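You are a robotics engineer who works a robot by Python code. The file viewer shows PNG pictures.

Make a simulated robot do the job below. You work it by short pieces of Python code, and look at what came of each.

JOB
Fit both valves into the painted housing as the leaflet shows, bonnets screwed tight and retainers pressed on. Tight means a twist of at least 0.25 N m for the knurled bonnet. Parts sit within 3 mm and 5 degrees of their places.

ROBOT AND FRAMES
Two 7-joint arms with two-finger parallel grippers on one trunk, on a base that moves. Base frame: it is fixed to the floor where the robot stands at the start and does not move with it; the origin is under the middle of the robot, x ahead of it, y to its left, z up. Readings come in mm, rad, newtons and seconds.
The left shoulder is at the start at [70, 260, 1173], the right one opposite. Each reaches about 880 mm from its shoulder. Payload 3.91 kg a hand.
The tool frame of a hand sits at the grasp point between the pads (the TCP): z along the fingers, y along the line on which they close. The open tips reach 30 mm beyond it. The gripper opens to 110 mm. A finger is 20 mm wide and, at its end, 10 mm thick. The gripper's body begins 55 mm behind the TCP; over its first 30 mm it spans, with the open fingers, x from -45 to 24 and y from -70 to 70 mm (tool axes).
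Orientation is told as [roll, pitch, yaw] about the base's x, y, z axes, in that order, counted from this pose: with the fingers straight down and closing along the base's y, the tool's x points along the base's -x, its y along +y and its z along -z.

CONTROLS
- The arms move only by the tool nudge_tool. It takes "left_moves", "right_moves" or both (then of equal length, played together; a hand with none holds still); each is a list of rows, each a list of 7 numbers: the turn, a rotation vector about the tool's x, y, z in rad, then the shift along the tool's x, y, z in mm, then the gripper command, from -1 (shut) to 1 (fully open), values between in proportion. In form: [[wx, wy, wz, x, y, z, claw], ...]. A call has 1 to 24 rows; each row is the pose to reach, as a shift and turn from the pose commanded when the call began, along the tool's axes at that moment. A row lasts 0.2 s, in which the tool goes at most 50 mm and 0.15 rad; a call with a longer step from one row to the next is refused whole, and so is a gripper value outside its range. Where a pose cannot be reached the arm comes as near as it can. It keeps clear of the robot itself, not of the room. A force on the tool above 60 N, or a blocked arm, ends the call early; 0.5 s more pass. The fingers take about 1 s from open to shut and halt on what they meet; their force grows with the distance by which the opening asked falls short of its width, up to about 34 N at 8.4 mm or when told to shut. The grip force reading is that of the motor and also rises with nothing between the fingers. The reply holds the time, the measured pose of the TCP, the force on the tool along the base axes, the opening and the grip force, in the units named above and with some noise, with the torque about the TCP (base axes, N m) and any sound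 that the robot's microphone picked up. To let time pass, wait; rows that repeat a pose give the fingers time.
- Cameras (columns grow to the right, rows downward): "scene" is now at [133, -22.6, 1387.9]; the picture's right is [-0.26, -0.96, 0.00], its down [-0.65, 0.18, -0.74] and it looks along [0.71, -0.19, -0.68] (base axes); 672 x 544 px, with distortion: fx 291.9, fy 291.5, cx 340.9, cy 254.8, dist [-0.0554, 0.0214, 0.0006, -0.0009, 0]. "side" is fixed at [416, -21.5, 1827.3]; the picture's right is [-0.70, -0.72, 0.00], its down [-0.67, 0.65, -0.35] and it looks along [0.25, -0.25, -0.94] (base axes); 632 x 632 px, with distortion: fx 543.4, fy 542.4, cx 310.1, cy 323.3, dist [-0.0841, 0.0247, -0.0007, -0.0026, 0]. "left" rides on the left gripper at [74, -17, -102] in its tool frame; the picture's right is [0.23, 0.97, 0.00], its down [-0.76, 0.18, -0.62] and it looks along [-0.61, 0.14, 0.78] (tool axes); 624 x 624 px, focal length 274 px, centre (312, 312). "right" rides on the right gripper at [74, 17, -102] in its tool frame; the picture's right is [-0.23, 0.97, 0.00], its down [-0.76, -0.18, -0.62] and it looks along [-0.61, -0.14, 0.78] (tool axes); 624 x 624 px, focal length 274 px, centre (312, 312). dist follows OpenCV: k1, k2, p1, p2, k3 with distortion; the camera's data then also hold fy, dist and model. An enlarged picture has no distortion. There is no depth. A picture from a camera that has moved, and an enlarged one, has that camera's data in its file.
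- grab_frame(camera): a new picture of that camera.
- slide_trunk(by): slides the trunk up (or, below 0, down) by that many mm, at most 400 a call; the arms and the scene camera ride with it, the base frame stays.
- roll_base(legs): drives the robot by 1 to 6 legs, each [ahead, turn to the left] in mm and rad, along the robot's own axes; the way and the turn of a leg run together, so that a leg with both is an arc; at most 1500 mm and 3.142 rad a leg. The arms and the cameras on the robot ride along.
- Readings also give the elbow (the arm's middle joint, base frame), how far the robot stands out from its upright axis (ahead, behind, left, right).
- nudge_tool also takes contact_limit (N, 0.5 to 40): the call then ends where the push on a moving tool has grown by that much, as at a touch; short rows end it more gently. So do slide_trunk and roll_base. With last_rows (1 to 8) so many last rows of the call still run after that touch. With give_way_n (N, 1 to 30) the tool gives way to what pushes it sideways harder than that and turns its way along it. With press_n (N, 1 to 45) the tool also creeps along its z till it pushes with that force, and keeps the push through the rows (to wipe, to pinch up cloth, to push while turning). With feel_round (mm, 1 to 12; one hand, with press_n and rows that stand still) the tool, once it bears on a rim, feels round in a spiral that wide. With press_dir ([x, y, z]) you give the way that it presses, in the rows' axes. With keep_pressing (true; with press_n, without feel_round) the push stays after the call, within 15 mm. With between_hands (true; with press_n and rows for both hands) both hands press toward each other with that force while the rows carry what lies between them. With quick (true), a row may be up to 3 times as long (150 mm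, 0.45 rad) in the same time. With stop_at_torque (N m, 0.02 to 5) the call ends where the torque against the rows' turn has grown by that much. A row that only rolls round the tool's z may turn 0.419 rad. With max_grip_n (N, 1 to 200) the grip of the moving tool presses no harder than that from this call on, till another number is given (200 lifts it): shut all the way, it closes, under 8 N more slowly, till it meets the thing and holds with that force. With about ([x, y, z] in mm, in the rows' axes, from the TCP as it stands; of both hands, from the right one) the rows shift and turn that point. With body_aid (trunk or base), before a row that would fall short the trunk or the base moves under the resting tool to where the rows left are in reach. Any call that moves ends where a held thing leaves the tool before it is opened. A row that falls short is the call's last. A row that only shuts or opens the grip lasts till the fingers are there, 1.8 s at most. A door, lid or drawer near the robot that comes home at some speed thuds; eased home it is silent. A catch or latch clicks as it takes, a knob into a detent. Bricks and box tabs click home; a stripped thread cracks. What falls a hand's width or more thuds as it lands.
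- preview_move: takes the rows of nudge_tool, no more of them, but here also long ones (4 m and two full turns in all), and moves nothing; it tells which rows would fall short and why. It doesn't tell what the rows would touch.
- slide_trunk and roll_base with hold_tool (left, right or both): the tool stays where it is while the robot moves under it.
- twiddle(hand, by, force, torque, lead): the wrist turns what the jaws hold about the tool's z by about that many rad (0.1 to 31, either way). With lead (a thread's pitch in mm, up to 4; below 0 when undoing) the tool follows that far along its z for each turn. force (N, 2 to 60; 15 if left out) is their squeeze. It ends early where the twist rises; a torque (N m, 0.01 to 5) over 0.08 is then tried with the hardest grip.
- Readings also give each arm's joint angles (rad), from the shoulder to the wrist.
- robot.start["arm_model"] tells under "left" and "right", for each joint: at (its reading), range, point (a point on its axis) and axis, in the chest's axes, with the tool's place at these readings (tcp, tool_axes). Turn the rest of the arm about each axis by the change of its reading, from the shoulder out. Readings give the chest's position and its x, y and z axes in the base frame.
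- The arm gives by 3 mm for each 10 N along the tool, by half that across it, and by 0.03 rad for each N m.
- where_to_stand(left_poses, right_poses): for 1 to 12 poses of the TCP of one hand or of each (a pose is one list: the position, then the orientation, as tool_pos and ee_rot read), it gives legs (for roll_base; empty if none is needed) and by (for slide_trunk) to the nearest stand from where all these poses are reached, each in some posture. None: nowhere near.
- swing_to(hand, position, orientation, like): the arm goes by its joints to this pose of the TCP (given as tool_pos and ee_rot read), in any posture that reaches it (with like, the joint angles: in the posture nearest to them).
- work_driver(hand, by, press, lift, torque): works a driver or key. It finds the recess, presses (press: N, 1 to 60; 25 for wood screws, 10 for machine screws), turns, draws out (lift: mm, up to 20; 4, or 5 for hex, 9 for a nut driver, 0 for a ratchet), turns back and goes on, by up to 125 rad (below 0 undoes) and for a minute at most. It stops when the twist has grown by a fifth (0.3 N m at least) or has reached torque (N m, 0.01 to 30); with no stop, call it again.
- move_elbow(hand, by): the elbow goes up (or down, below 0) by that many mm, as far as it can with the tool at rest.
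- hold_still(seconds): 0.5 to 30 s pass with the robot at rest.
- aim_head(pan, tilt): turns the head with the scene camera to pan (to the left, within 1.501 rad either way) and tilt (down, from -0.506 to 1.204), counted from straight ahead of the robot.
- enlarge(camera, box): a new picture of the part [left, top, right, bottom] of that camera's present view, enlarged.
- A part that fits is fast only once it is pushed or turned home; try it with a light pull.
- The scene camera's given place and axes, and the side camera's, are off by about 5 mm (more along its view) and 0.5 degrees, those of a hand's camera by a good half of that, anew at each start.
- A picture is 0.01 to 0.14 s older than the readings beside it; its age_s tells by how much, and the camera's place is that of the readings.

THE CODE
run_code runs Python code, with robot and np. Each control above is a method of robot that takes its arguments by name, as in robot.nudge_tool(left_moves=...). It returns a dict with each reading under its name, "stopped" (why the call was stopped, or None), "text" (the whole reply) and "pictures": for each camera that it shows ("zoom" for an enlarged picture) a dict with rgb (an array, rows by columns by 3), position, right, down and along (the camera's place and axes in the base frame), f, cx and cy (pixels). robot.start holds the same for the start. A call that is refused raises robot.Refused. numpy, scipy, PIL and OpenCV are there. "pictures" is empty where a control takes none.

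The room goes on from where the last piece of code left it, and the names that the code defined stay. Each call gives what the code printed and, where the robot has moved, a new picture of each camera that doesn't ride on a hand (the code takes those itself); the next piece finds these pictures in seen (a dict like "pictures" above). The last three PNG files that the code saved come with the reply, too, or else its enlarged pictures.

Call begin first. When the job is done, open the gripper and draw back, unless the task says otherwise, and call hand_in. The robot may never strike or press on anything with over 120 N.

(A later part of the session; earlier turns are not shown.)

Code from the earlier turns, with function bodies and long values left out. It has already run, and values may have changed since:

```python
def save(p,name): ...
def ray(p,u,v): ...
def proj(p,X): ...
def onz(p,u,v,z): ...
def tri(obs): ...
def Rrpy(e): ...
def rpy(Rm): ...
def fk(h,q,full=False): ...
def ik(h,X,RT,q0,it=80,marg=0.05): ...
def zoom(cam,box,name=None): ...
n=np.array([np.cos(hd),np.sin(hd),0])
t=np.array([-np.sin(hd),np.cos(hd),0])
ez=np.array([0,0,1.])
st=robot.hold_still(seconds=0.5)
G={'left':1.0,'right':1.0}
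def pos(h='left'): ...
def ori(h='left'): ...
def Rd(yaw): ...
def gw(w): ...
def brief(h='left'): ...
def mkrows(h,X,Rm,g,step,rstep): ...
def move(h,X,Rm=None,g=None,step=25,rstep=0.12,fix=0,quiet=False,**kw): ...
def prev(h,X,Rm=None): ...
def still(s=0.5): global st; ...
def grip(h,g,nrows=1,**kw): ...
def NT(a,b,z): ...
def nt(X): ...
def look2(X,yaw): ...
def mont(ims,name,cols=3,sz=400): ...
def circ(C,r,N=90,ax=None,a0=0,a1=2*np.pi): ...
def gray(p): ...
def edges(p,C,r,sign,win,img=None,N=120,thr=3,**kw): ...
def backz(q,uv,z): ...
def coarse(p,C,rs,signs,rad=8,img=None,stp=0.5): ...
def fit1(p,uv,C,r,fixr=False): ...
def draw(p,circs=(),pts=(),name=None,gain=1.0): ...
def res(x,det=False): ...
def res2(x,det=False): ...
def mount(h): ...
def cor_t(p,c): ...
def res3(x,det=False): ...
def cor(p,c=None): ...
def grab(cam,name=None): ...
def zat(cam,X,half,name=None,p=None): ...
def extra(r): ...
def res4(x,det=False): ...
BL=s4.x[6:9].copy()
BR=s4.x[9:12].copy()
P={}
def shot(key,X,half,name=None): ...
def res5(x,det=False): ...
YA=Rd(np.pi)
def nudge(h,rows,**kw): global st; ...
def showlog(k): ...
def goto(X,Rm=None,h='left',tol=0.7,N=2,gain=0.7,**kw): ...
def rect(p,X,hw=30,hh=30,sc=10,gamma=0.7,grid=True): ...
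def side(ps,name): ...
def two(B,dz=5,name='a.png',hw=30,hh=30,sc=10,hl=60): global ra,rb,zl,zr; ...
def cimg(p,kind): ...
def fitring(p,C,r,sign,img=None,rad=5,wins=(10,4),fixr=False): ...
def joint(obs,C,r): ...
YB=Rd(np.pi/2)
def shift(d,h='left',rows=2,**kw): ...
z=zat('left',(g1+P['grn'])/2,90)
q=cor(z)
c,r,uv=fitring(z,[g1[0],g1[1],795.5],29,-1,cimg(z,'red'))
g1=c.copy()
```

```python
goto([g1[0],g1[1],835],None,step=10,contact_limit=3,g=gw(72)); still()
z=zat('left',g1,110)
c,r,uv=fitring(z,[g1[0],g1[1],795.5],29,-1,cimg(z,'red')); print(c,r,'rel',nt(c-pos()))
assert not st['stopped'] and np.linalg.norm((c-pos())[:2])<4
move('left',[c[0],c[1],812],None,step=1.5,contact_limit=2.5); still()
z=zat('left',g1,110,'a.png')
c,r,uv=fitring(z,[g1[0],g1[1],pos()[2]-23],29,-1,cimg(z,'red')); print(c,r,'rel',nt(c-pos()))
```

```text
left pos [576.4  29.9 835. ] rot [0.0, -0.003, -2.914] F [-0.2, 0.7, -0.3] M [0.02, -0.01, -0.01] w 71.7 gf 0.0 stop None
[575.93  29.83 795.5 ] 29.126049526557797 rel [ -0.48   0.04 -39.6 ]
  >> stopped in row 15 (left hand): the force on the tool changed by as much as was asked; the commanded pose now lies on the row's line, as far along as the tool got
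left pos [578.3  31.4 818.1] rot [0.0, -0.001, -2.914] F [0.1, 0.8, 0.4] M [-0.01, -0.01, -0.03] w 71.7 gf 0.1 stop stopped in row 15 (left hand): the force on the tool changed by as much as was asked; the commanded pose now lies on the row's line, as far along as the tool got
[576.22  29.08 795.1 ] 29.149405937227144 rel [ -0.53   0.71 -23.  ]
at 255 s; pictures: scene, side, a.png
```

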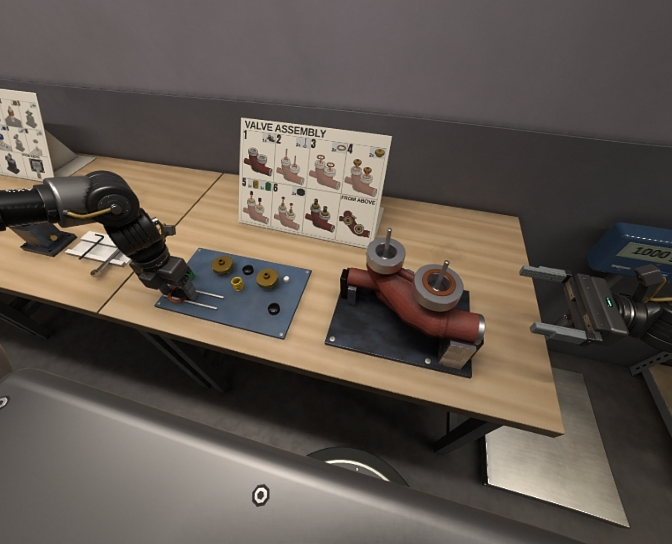

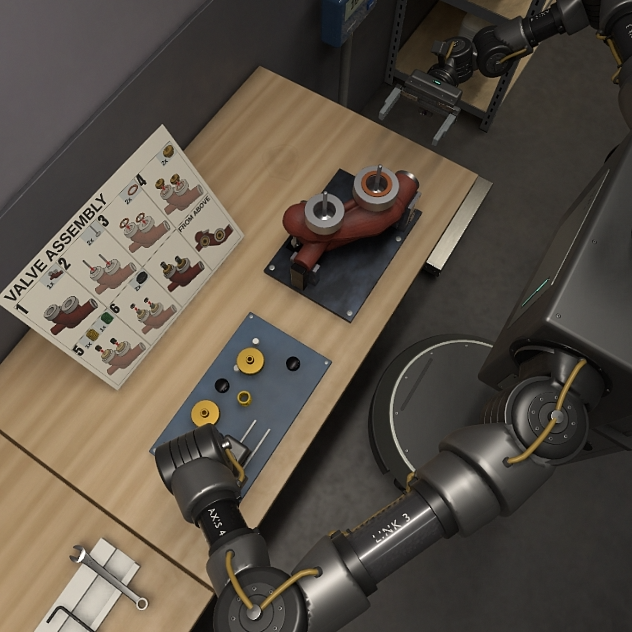

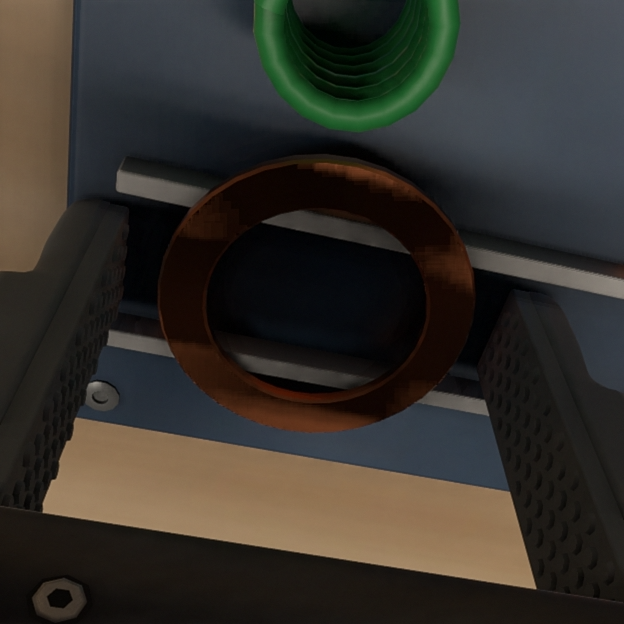

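```python
shift([0,0,3.2])
grip('left',-1,max_grip_n=12); still(); brief()
move('left',pos()+[0,0,40],None,step=5); still(); brief()
assert 55<st['left_gripper_width']<60
z=zat('left',pos()+[0,0,-27],110,'b.png')
goto([pos()[0],pos()[1],980],YA,step=20,N=0)
goto(NT(620,-250,1095),YA,step=20,N=0)
goto([BL[0],BL[1],1095],YA,step=20)
z=zat('left',pos()+[0,0,-27],110,'c.png')
```

```text
left pos [575.5  28.9 820.9] rot [0.0, -0.003, -2.914] F [-0.5, -0.5, -0.5] M [-0.02, 0.04, 0.0] w 71.7 gf 0.1 stop None
left pos [576.   29.2 821. ] rot [0.0, -0.005, -2.912] F [-0.2, -0.1, 0.2] M [0.04, 0.0, 0.01] w 57.4 gf 9.2 stop None
left pos [576.   29.2 821. ] rot [0.0, -0.005, -2.914] F [1.1, -0.3, 0.5] M [0.04, 0.02, 0.01] w 57.4 gf 9.7 stop None
left pos [576.8  29.1 860.9] rot [0.0, -0.003, -2.914] F [-0.8, -0.5, 0.1] M [0.0, 0.0, 0.01] w 57.4 gf 9.8 stop None
left pos [576.9  29.1 860.6] rot [0.0, -0.005, -2.914] F [-0.4, 1.0, 0.0] M [0.0, -0.01, -0.01] w 57.4 gf 10.2 stop None
left pos [575.2  30.4 982.6] rot [0.0, -0.003, -2.912] F [0.2, 0.0, -0.1] M [0.02, 0.0, -0.01] w 57.4 gf 8.7 stop None
left pos [ 660.6 -102.4 1091.1] rot [0.0, -0.005, -2.912] F [0.0, 0.7, -0.7] M [-0.02, 0.0, 0.01] w 57.4 gf 9.9 stop None
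left pos [ 779.9 -413.7 1094.5] rot [0.0, -0.005, -2.912] F [0.1, 0.4, -0.3] M [0.02, 0.02, -0.01] w 57.4 gf 9.6 stop None
at 270 s; pictures: scene, side, b.png, c.png
```

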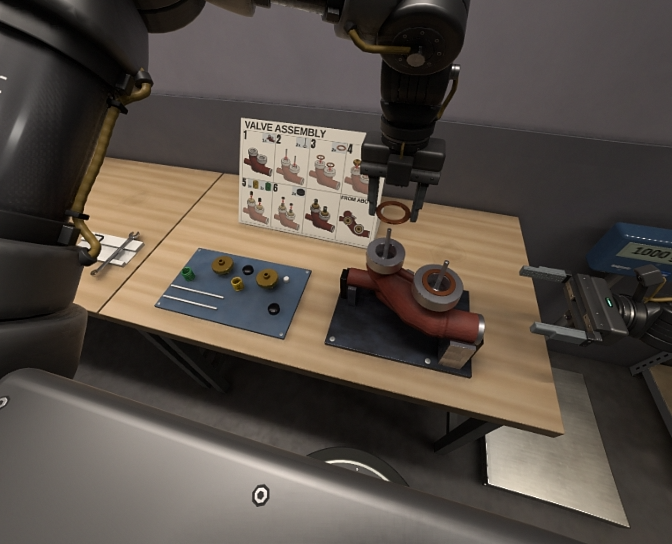

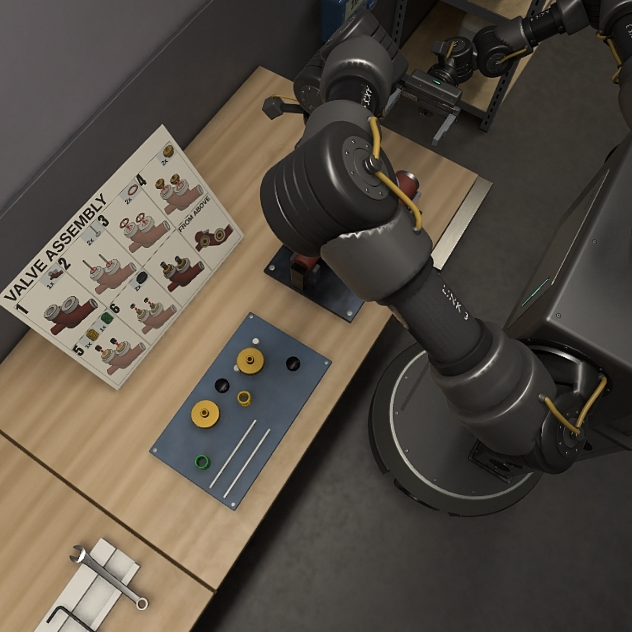

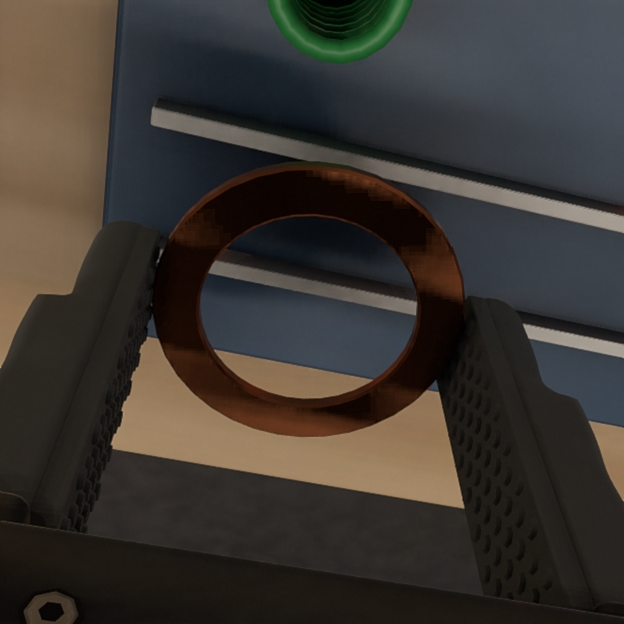

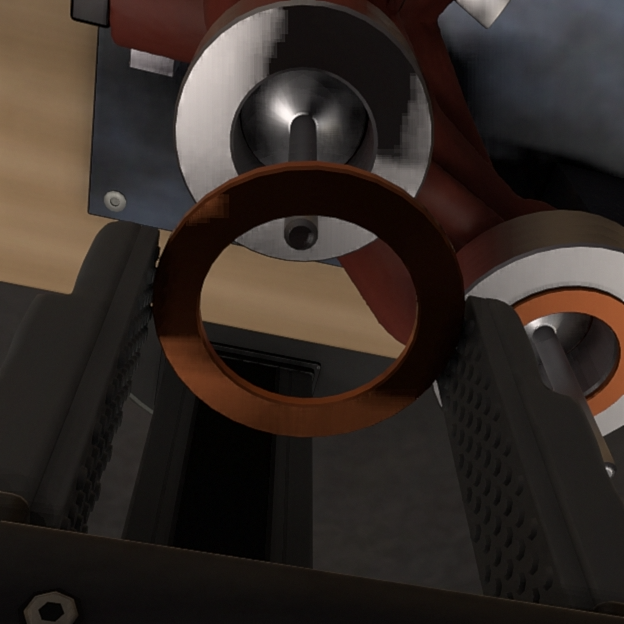

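```python
goto([BL[0],BL[1],1013],None,step=8,contact_limit=3)
move('left',pos()+[0,0,-12],None,step=1,contact_limit=2.5); still(); brief()
two(BL,3,'a.png',45,30,7,130)
```

```text
left pos [ 779.9 -413.8 1013.3] rot [0.0, -0.005, -2.912] F [-0.3, -0.5, -0.1] M [0.0, 0.0, 0.0] w 57.4 gf 10.0 stop None
  >> stopped in row 10 (left hand): the force on the tool changed by as much as was asked; the commanded pose now lies on the row's line, as far along as the tool got
left pos [ 779.2 -414.5 1005.3] rot [0.0, -0.003, -2.914] F [0.1, -0.3, 1.2] M [0.01, -0.02, 0.03] w 57.4 gf 9.6 stop stopped in row 10 (left hand): the force on the tool changed by as much as was asked; the commanded pose now lies on the row's line, as far along as the tool got
left pos [ 779.2 -414.5 1005.3] rot [0.0, -0.003, -2.912] F [-0.2, 0.6, 0.8] M [-0.02, -0.03, -0.02] w 57.4 gf 10.1 stop None
at 278 s; pictures: scene, side, a.png
```

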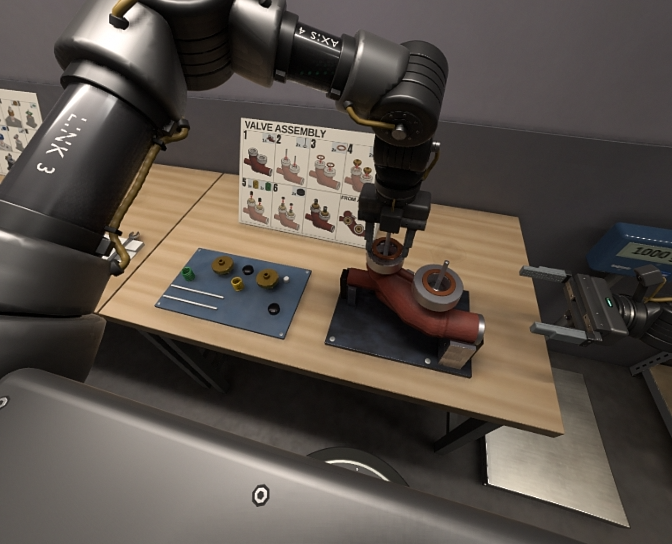

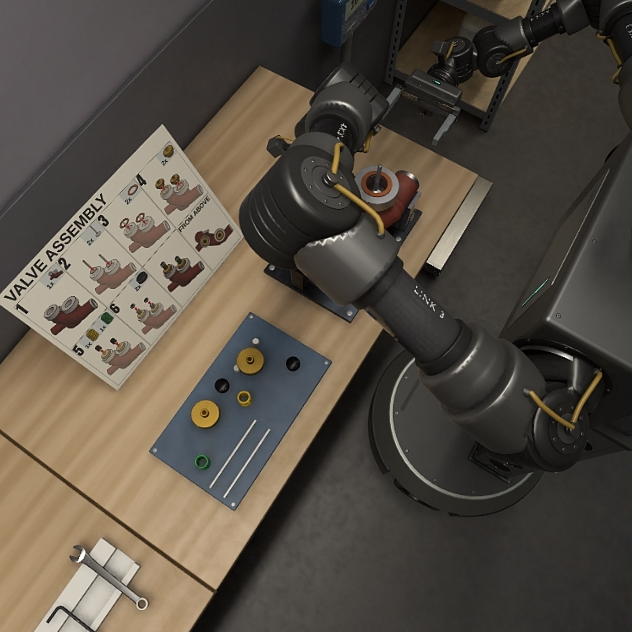

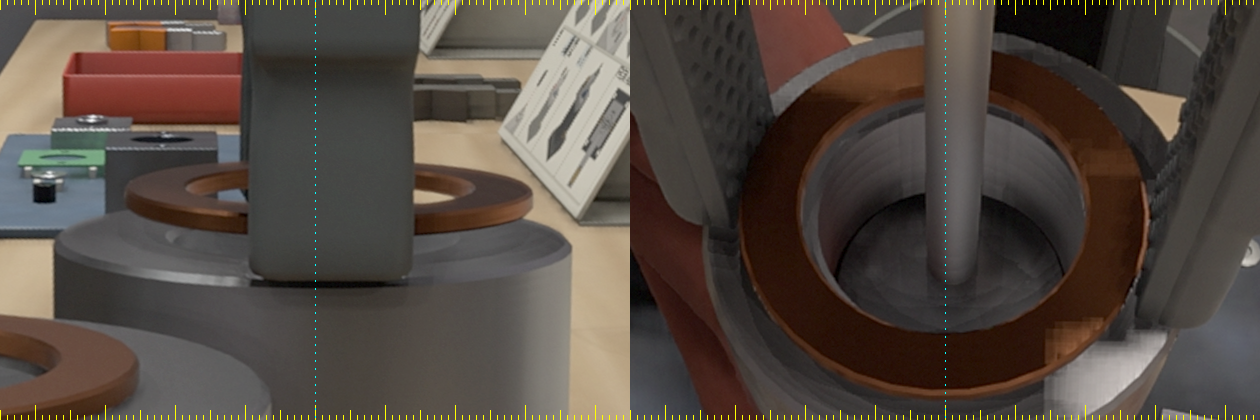

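```python
shift(-2.1*n+0.3*t+0.3*ez); still()
two(BL,3,'a.png',45,30,7,130)
zs=zat('scene',BL,46); rs=rect(zs,BL+[0,0,3],50,40,7); side([rs],'b.png')
```

```text
left pos [ 777.9 -413.6 1007.1] rot [0.0, -0.005, -2.914] F [-0.7, 0.0, -0.4] M [-0.02, 0.0, 0.01] w 57.4 gf 10.1 stop None
at 279 s; pictures: scene, side, a.png, b.png
```

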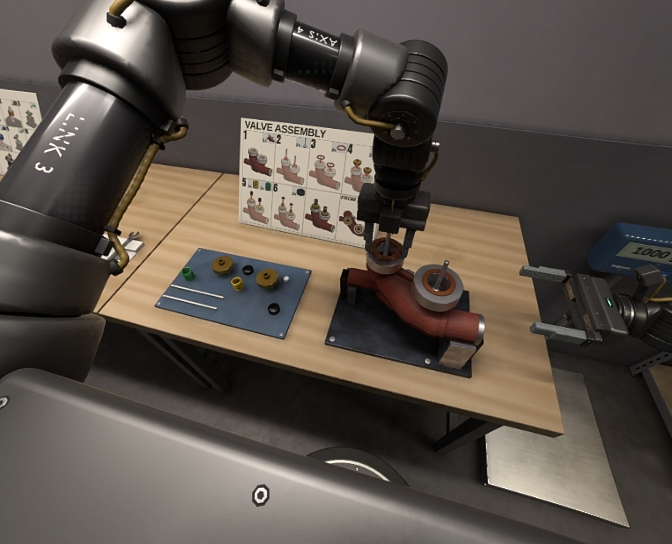

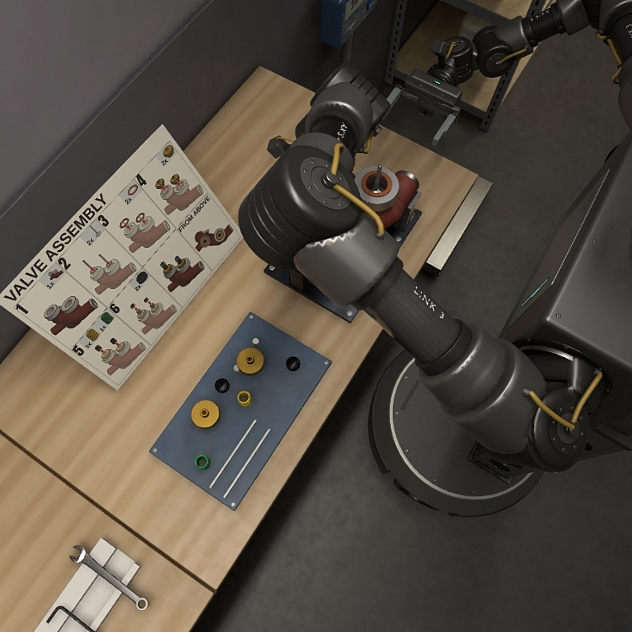

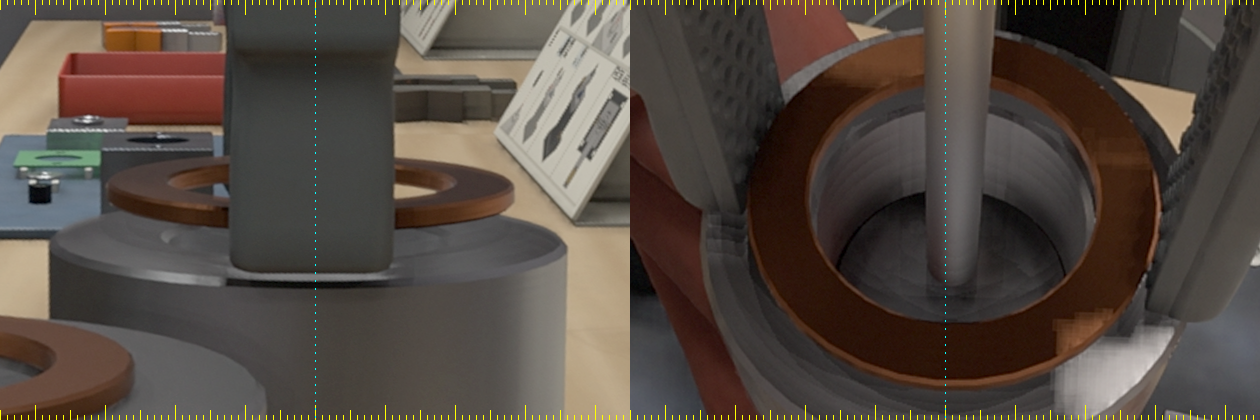

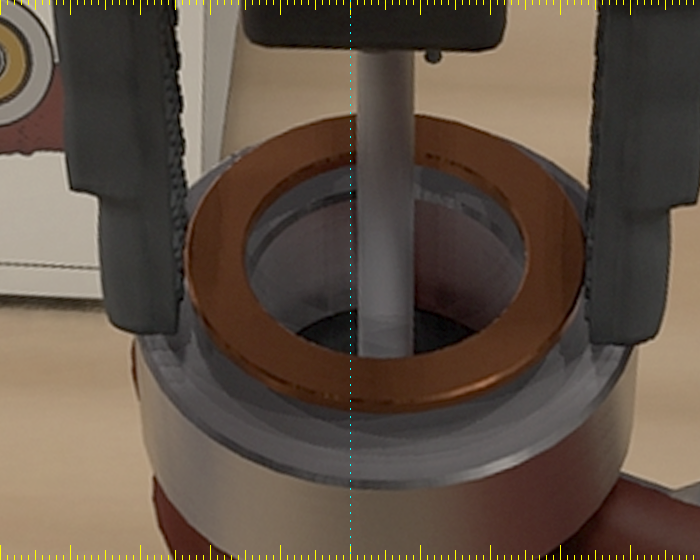

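```python
shift(-0.8*ez-0.1*n,contact_limit=3)
grip('left',gw(64),nrows=3); still()
grip('left',gw(76),nrows=2)
move('left',pos()+[0,0,88],None,step=10); still()
two(BL,3,'a.png',45,45,7,90)
b2=P['bon2'].copy(); b1=P['bon1'].copy()
goto([b2[0],b2[1],1095],YA,step=25,N=0)
goto([b2[0],b2[1],890],YA,step=15,contact_limit=4,g=gw(80)); still()
ba=zat('left',b2,80,'b.png')
zs=zat('scene',b2,46,'c.png')
```

```text
left pos [ 779.4 -413.  1007. ] rot [0.0, -0.003, -2.914] F [0.8, -1.1, 1.5] M [0.04, 0.0, 0.0] w 57.4 gf 9.6 stop None
left pos [ 779.6 -413.2 1007. ] rot [0.0, -0.003, -2.914] F [-0.3, 0.4, 0.6] M [0.01, 0.0, 0.0] w 64.2 gf 0.1 stop None
left pos [ 779.7 -413.3 1006.9] rot [0.0, -0.003, -2.914] F [0.5, 0.1, 0.4] M [-0.01, -0.01, -0.05] w 75.9 gf 0.0 stop None
left pos [ 777.2 -412.6 1094.9] rot [0.0, -0.003, -2.914] F [-0.8, 0.8, -0.1] M [-0.02, 0.02, -0.01] w 75.9 gf 0.0 stop None
left pos [ 706.1 -145.9 1094.9] rot [0.001, -0.005, -2.914] F [-0.4, 0.4, -0.8] M [0.01, 0.02, -0.03] w 75.9 gf 0.0 stop None
left pos [ 707.2 -145.6  889.1] rot [0.0, -0.005, -2.914] F [-0.6, 0.5, -0.6] M [-0.02, -0.03, -0.03] w 80.1 gf 0.1 stop None
at 298 s; pictures: scene, side, a.png, b.png, c.png
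```

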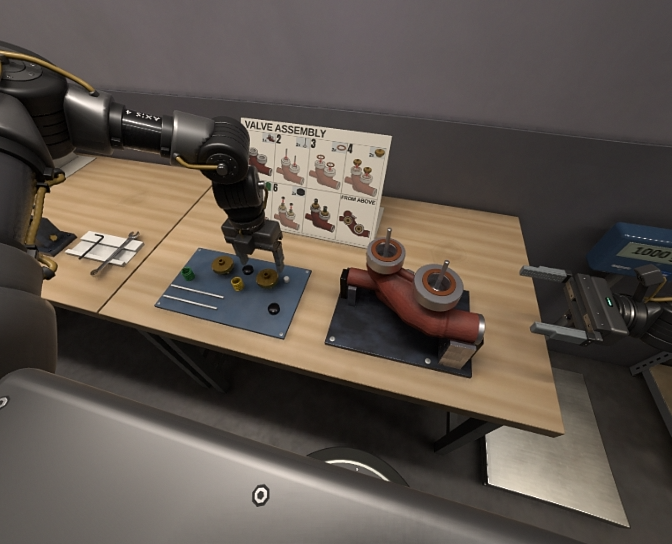

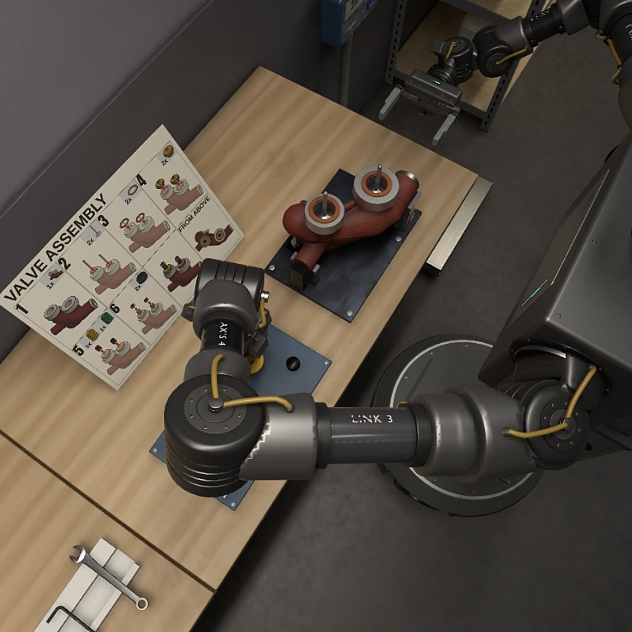

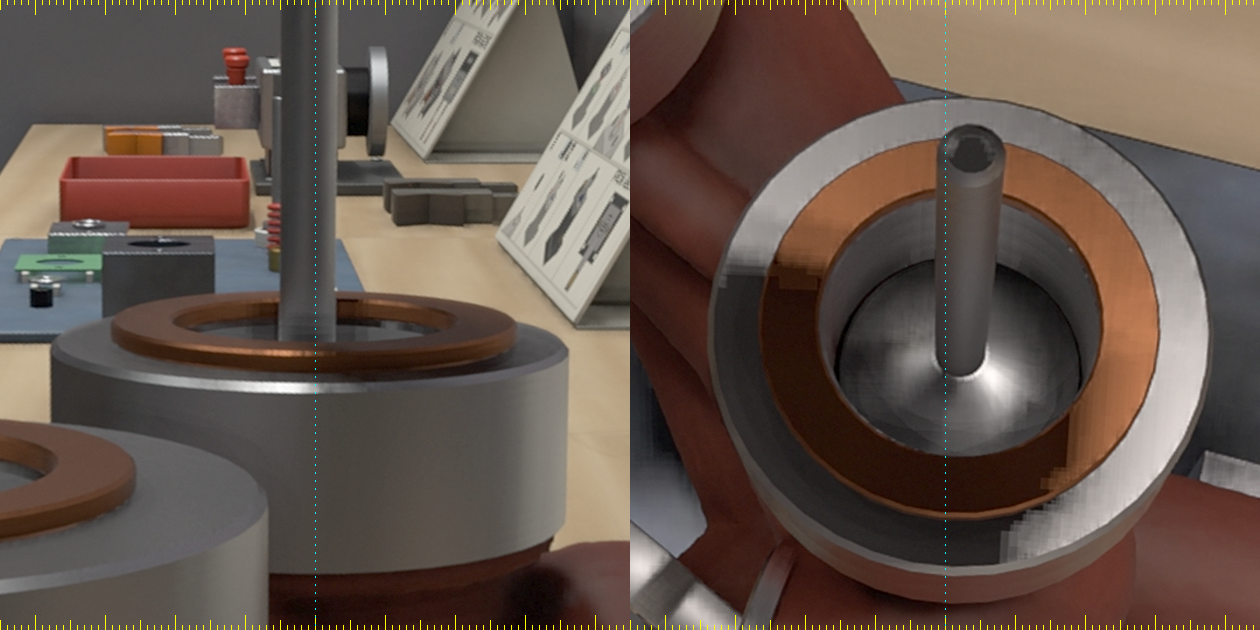

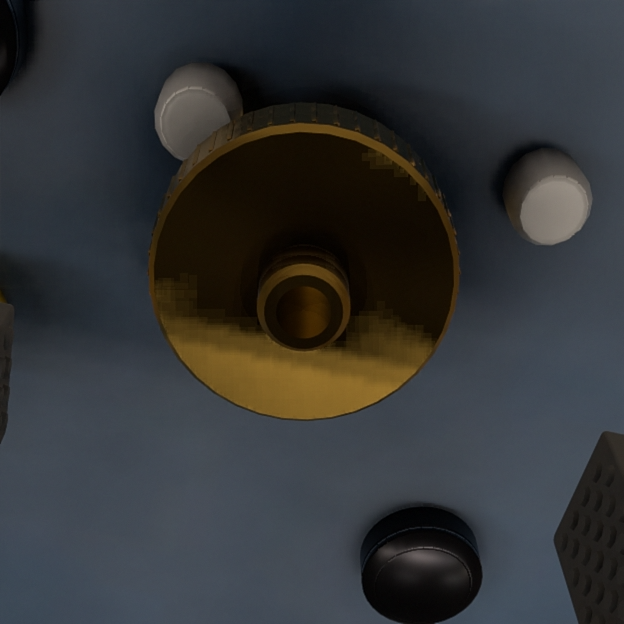

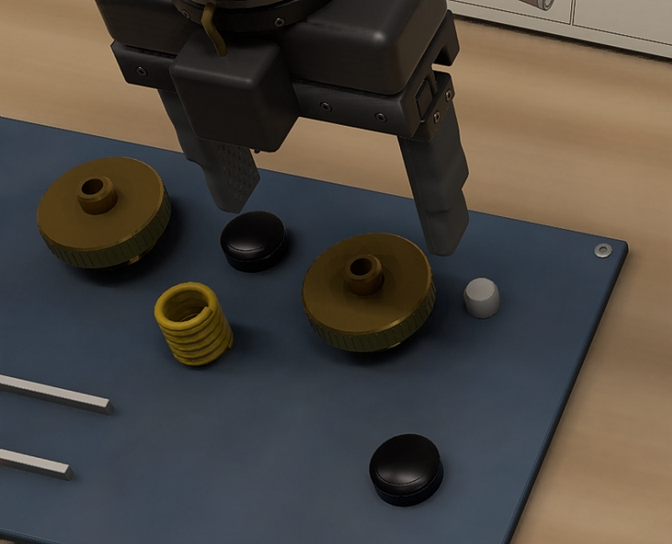

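```python
goto([b2[0],b2[1],890],YB,step=15,contact_limit=4); still()
bb=zat('left',b2,80)
o=[]
for p in(ba,bb):
    c,r,uv=fitring(p,[b2[0],b2[1],814],27,-1,cimg(p,'red')); print(c,r,len(uv))
qa,qb=cor(ba),cor(bb)
save(bb,'a.png')
rs=rect(zs,onz(cor(zs),368,290,810),40,40,9); side([rs],'b.png'); print(rs['along'])
```

```text
left pos [ 707.9 -145.9  890.2] rot [-0.007, -0.002, 1.805] F [0.2, 0.2, 0.0] M [0.02, -0.02, -0.02] w 80.1 gf 0.2 stop None
[ 708.38 -144.14  814.  ] 26.539643993056348 113
[ 708.46 -144.16  814.  ] 26.734968965912177 110
[ 0.4   0.48 -0.78]
at 303 s; pictures: scene, side, a.png, b.png
```

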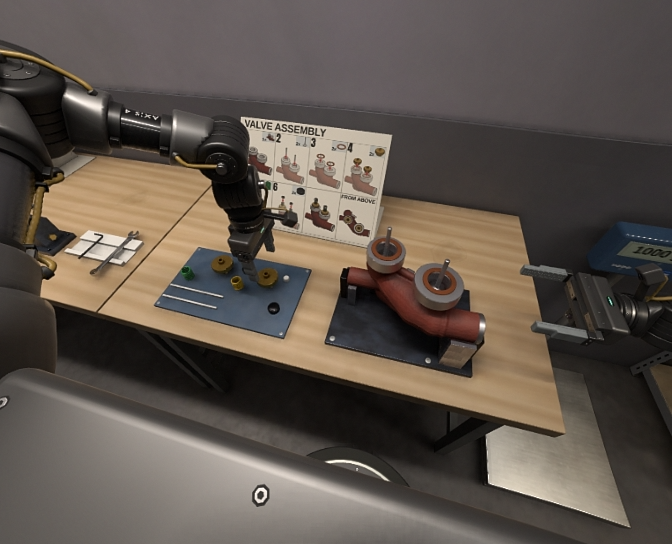

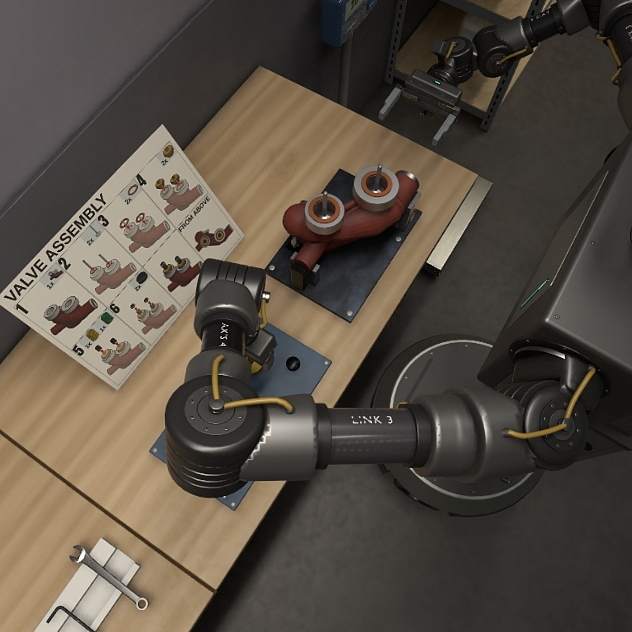

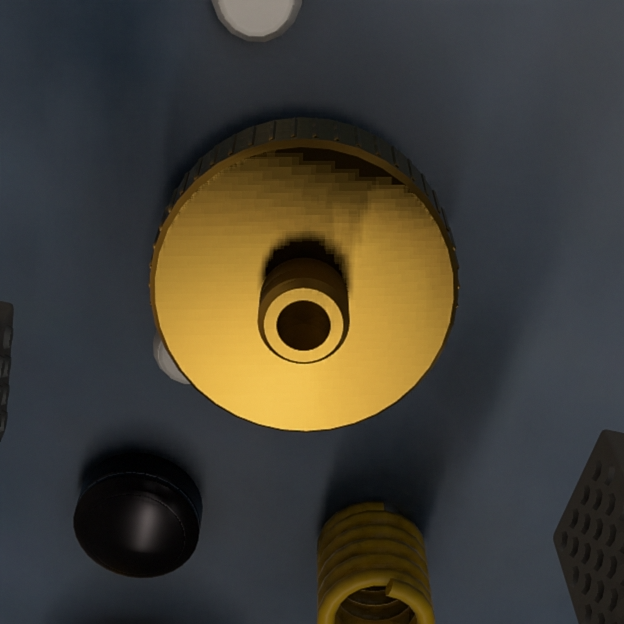

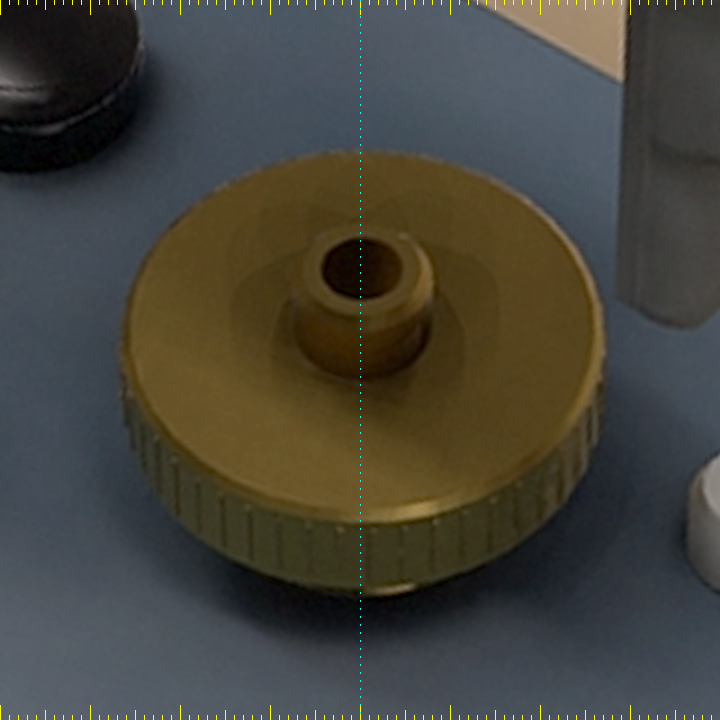

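```python
print(tri([(qa,303,312),(qb,303,326)]))
for q,(a,b) in((qa,((303,131),(303,418))),(qb,((303,150),(303,429)))):
    for zz in(812,816,820): A=onz(q,*a,zz);B=onz(q,*b,zz); print(zz,(A+B)/2,np.linalg.norm(A-B))
print(tri([(qa,556,208),(qb,257,-3)]))
```

```text
(array([ 708.35, -143.97,  824.94]), [0.16, 0.16])
812 [ 707.1 -144.5  812. ] 51.84878044182837
816 [ 708.63 -143.75  816.  ] 50.67908444937172
820 [ 710.16 -143.    820.  ] 49.50938845691516
812 [ 707.95 -142.84  812.  ] 51.57444760641774
816 [ 708.71 -144.42  816.  ] 50.41905218936861
820 [ 709.47 -145.99  820.  ] 49.26365677231945
(array([ 734.91, -180.74,  799.91]), [0.24, 0.24])
at 303 s; pictures: none, as the robot has not moved
```

```python
b2=np.array([708.5,-144.1,815.3])
goto([b2[0],b2[1],833.5],None,step=8,contact_limit=3,g=gw(72)); still()
z=zat('left',b2,115)
def bonfit(z,C):
    # centre from the guide's top face and the knurl's silhouette
    c,r,uv=fitring(z,[C[0],C[1],C[2]-1.3],27,-1,cimg(z,'red')); return c,r,uv
c,r,uv=bonfit(z,b2); print(c,r,'rel',nt(c-pos()))
draw(z,[(b2,25.3),(b2+[0,0,9.7],4.5)],uv,name='a.png')
```

```text
left pos [ 708.2 -144.3  833.9] rot [-0.007, -0.002, 1.807] F [0.2, 0.8, -0.5] M [0.02, 0.02, -0.01] w 72.3 gf 0.1 stop None
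[ 709.21 -144.    814.  ] 26.673083242364456 rel [  0.85   0.11 -19.7 ]
at 307 s; pictures: scene, side, a.png
```

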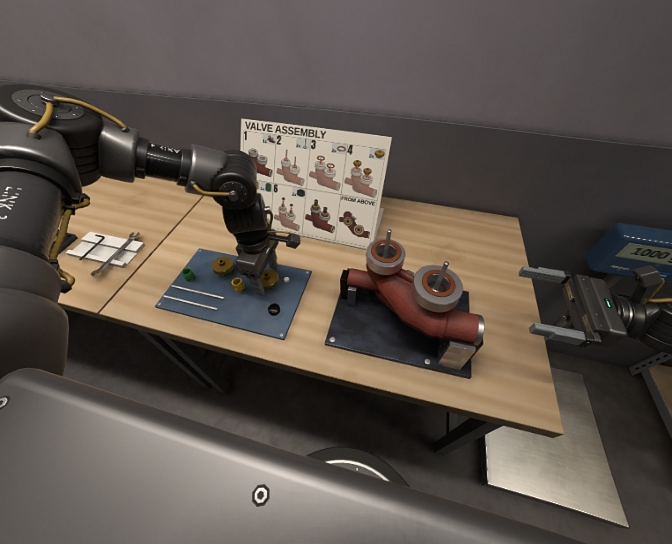

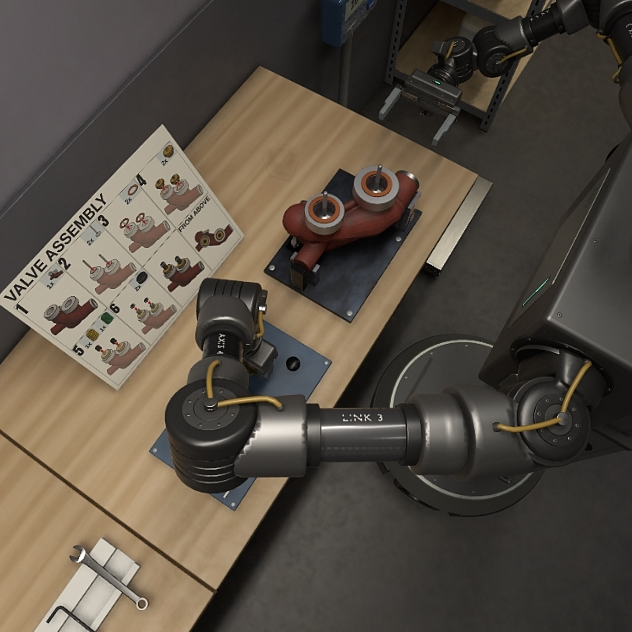

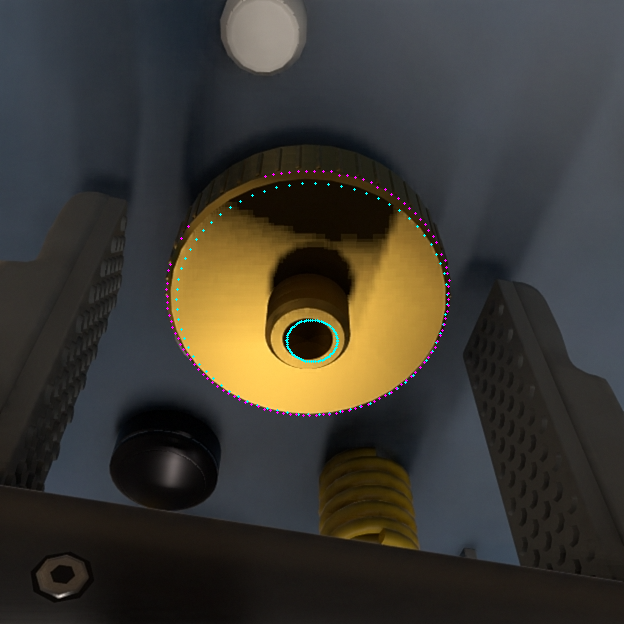

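```python
grip('left',-1,max_grip_n=18); still(); brief()
zgrip=pos()[2]
move('left',pos()+[0,0,40],None,step=5); still(); brief()
assert 50<st['left_gripper_width']<57
z=zat('left',pos()+[0,0,-19],115,'b.png')
goto([pos()[0],pos()[1],1115],YA,step=20,N=0)
goto([BR[0],BR[1],1115],YA,step=20)
goto([BR[0],BR[1],1087],YA,step=8,contact_limit=2.5); still()
two(BR+[0,0,60],0,'a.png',35,40,9,110)
```

```text
left pos [ 708.1 -145.2  833.1] rot [-0.005, -0.004, 1.806] F [-1.3, 0.1, 0.2] M [0.0, 0.03, 0.0] w 53.8 gf 17.1 stop None
left pos [ 708.1 -145.2  833.1] rot [-0.005, -0.004, 1.806] F [-0.5, 0.8, 0.4] M [-0.02, 0.01, 0.01] w 53.8 gf 17.0 stop None
left pos [ 708.2 -142.7  873.9] rot [-0.005, -0.002, 1.806] F [-0.3, 1.1, -3.7] M [-0.04, 0.03, 0.02] w 53.8 gf 17.1 stop None
left pos [ 708.3 -142.7  873.8] rot [-0.005, -0.002, 1.806] F [-0.6, 0.6, -3.5] M [0.0, -0.03, -0.05] w 53.8 gf 17.0 stop None
left pos [ 708.1 -142.4 1113.7] rot [0.005, 0.0, -2.918] F [-0.4, 0.2, -3.7] M [-0.02, 0.0, -0.01] w 53.8 gf 17.2 stop None
left pos [ 750.8 -520.4 1115.4] rot [0.005, 0.0, -2.918] F [-0.2, -0.9, -4.7] M [0.01, -0.02, 0.0] w 53.8 gf 17.1 stop None
left pos [ 750.6 -521.6 1086.9] rot [0.005, -0.002, -2.919] F [-0.4, 0.7, -3.4] M [0.0, -0.01, -0.01] w 53.8 gf 16.7 stop None
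at 323 s; pictures: scene, side, b.png, a.png
```

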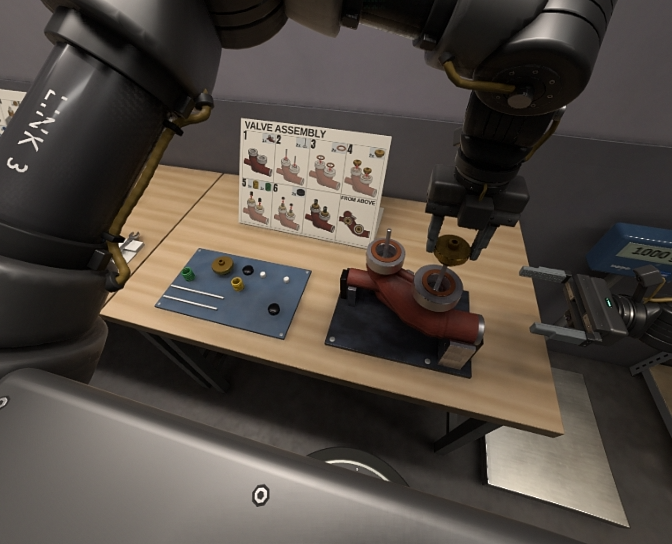

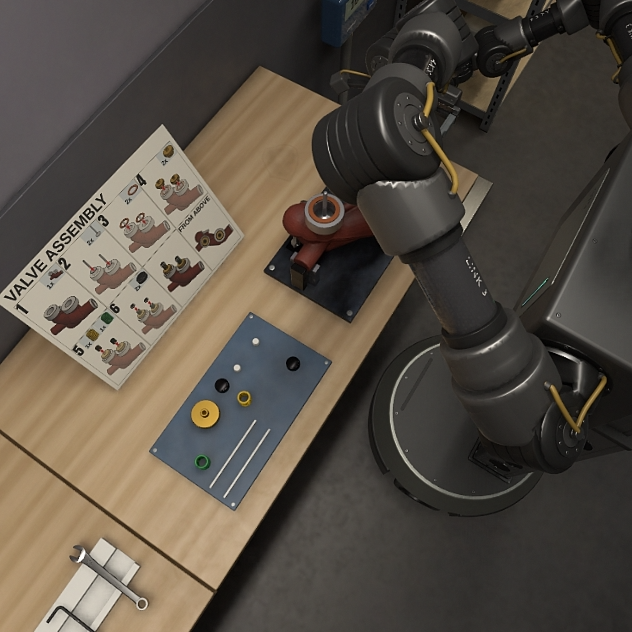

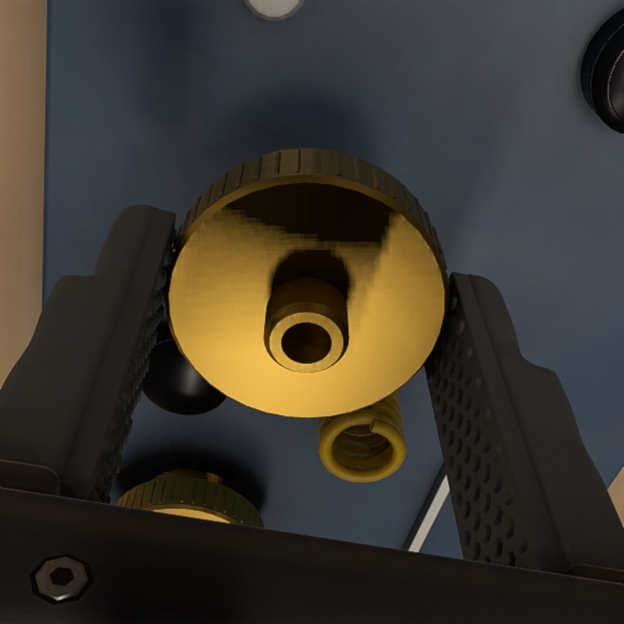

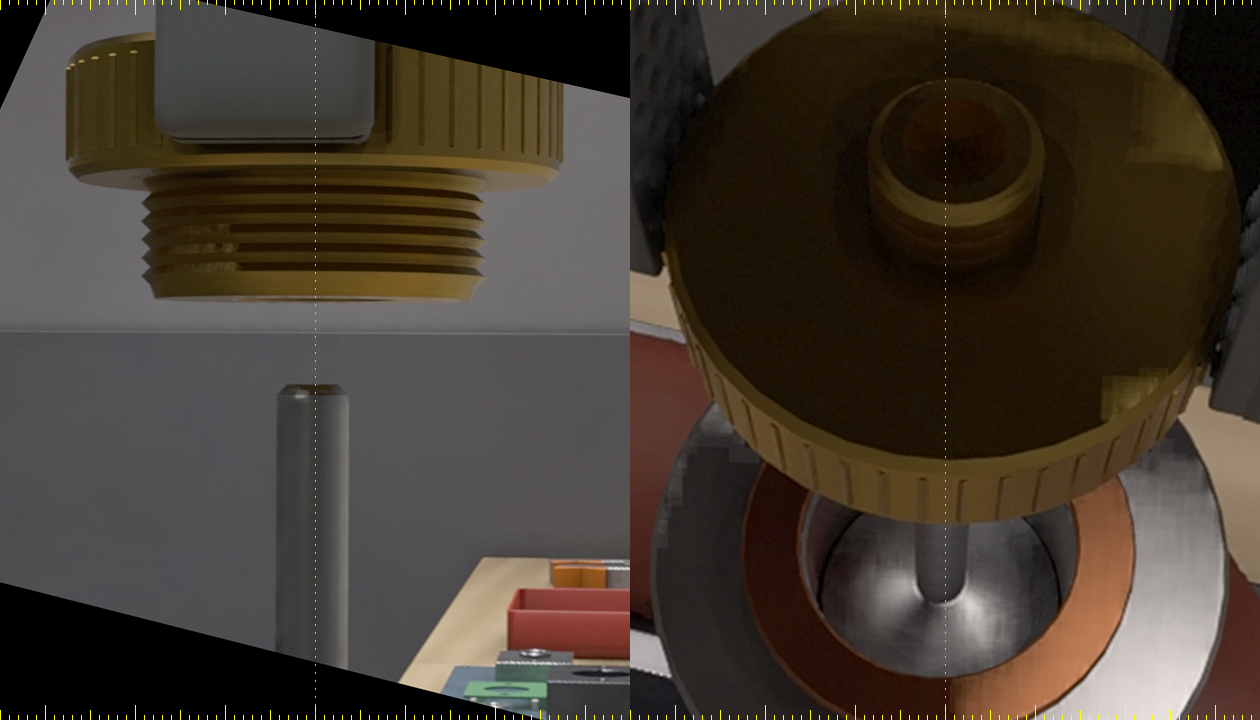

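```python
move('left',pos()-1.0*t+[0,0,-6],None,step=2,contact_limit=2.5); still()
zs=zat('scene',BR+[0,0,45],46); rs=rect(zs,BR+[0,0,40],45,60,6); side([rs],'b.png')
if not st['stopped']:
    move('left',[pos()[0],pos()[1],1028],None,step=3,contact_limit=2.5)
still(); brief()
two(BR,12,'a.png',45,30,7,130)
zs=zat('scene',BR+[0,0,10],46); rs=rect(zs,BR+[0,0,10],55,45,7); side([rs],'c.png')
```

```text
left pos [ 750.8 -523.  1080.7] rot [0.004, 0.0, -2.918] F [0.3, 0.4, -2.8] M [0.0, 0.02, -0.02] w 53.8 gf 16.9 stop None
left pos [ 751.6 -521.8 1029.6] rot [0.004, 0.0, -2.918] F [-0.1, 1.0, -3.5] M [-0.03, 0.01, -0.03] w 53.8 gf 16.4 stop None
left pos [ 751.6 -521.8 1029.7] rot [0.004, -0.002, -2.918] F [-0.6, -0.4, -3.7] M [0.02, 0.02, -0.03] w 53.8 gf 16.9 stop None
at 329 s; pictures: scene, side, b.png, a.png, c.png
```

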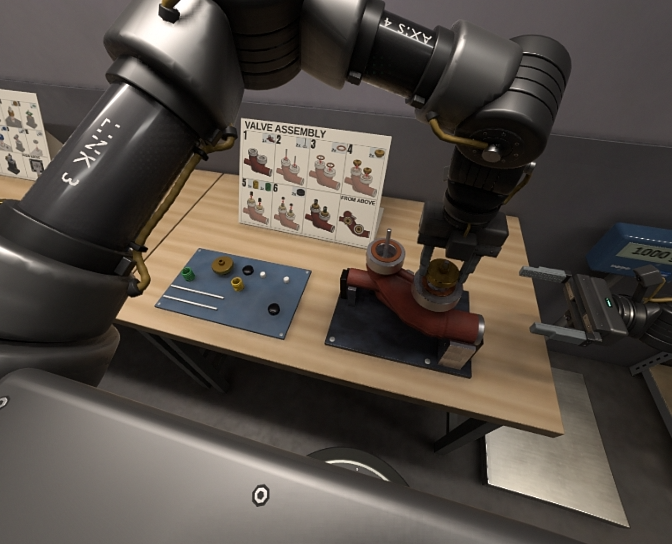

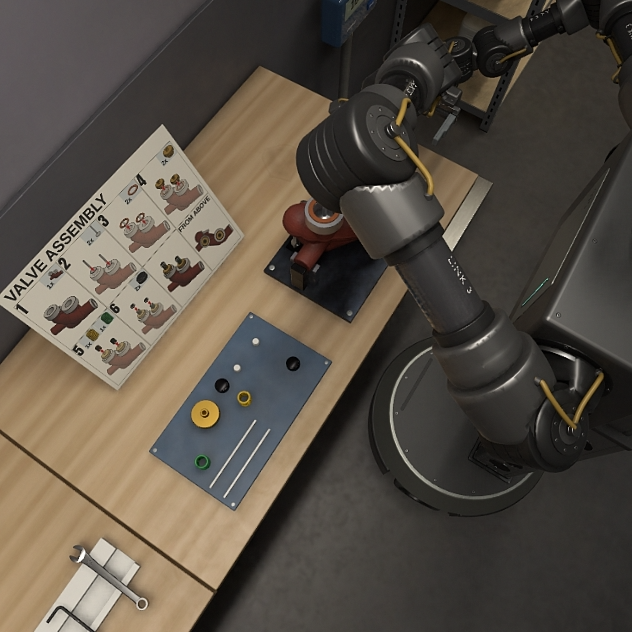

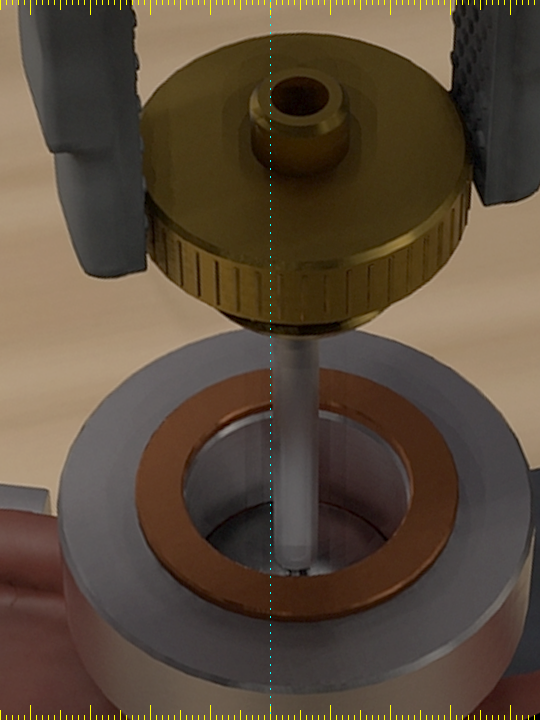

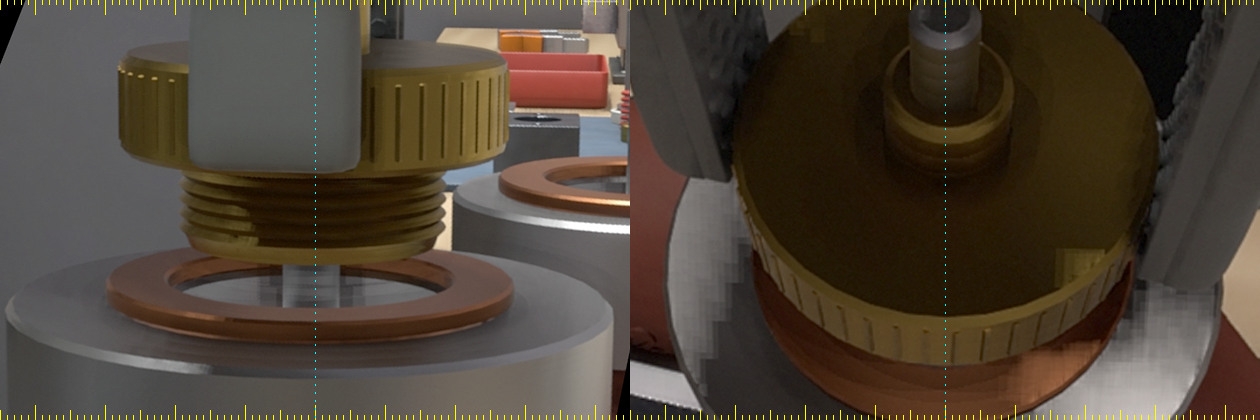

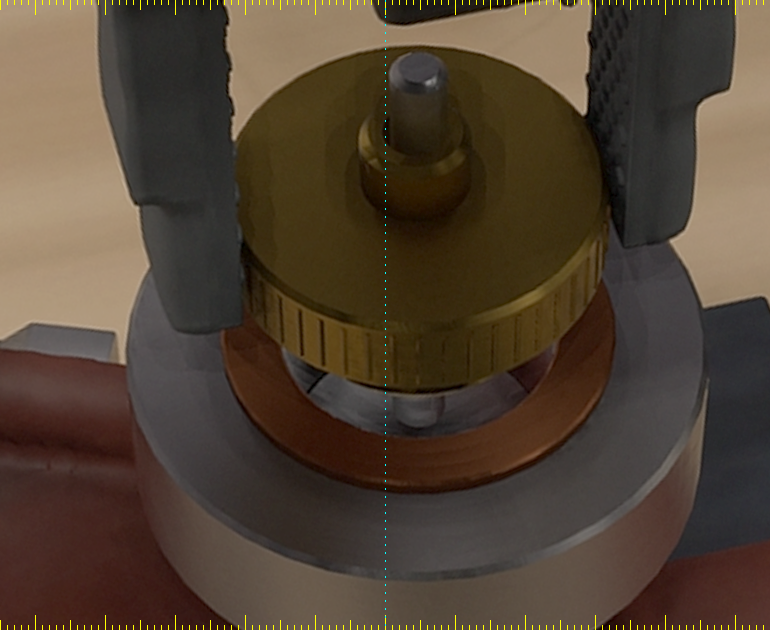

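```python
move('left',pos()-0.3*n+[0,0,-20],None,step=1,contact_limit=4); still(); brief(); print(st['left_mean force'])
two(BR,12,'a.png',45,30,7,130)
```

```text
>> stopped in row 13 (left hand): the force on the tool changed by as much as was asked; the commanded pose now lies on the row's line, as far along as the tool got
left pos [ 751.4 -522.7 1018.7] rot [0.0, -0.002, -2.915] F [-1.7, 0.8, -1.9] M [-0.04, -0.05, 0.04] w 53.8 gf 17.1 stop stopped in row 13 (left hand): the force on the tool changed by as much as was asked; the commanded pose now lies on the row's line, as far along as the tool got
left pos [ 751.4 -522.7 1018.7] rot [0.0, -0.002, -2.915] F [-0.7, 0.6, -1.9] M [-0.06, 0.06, 0.03] w 53.8 gf 16.5 stop None
[-0.47, 0.61, -2.46]
at 333 s; pictures: scene, side, a.png
```

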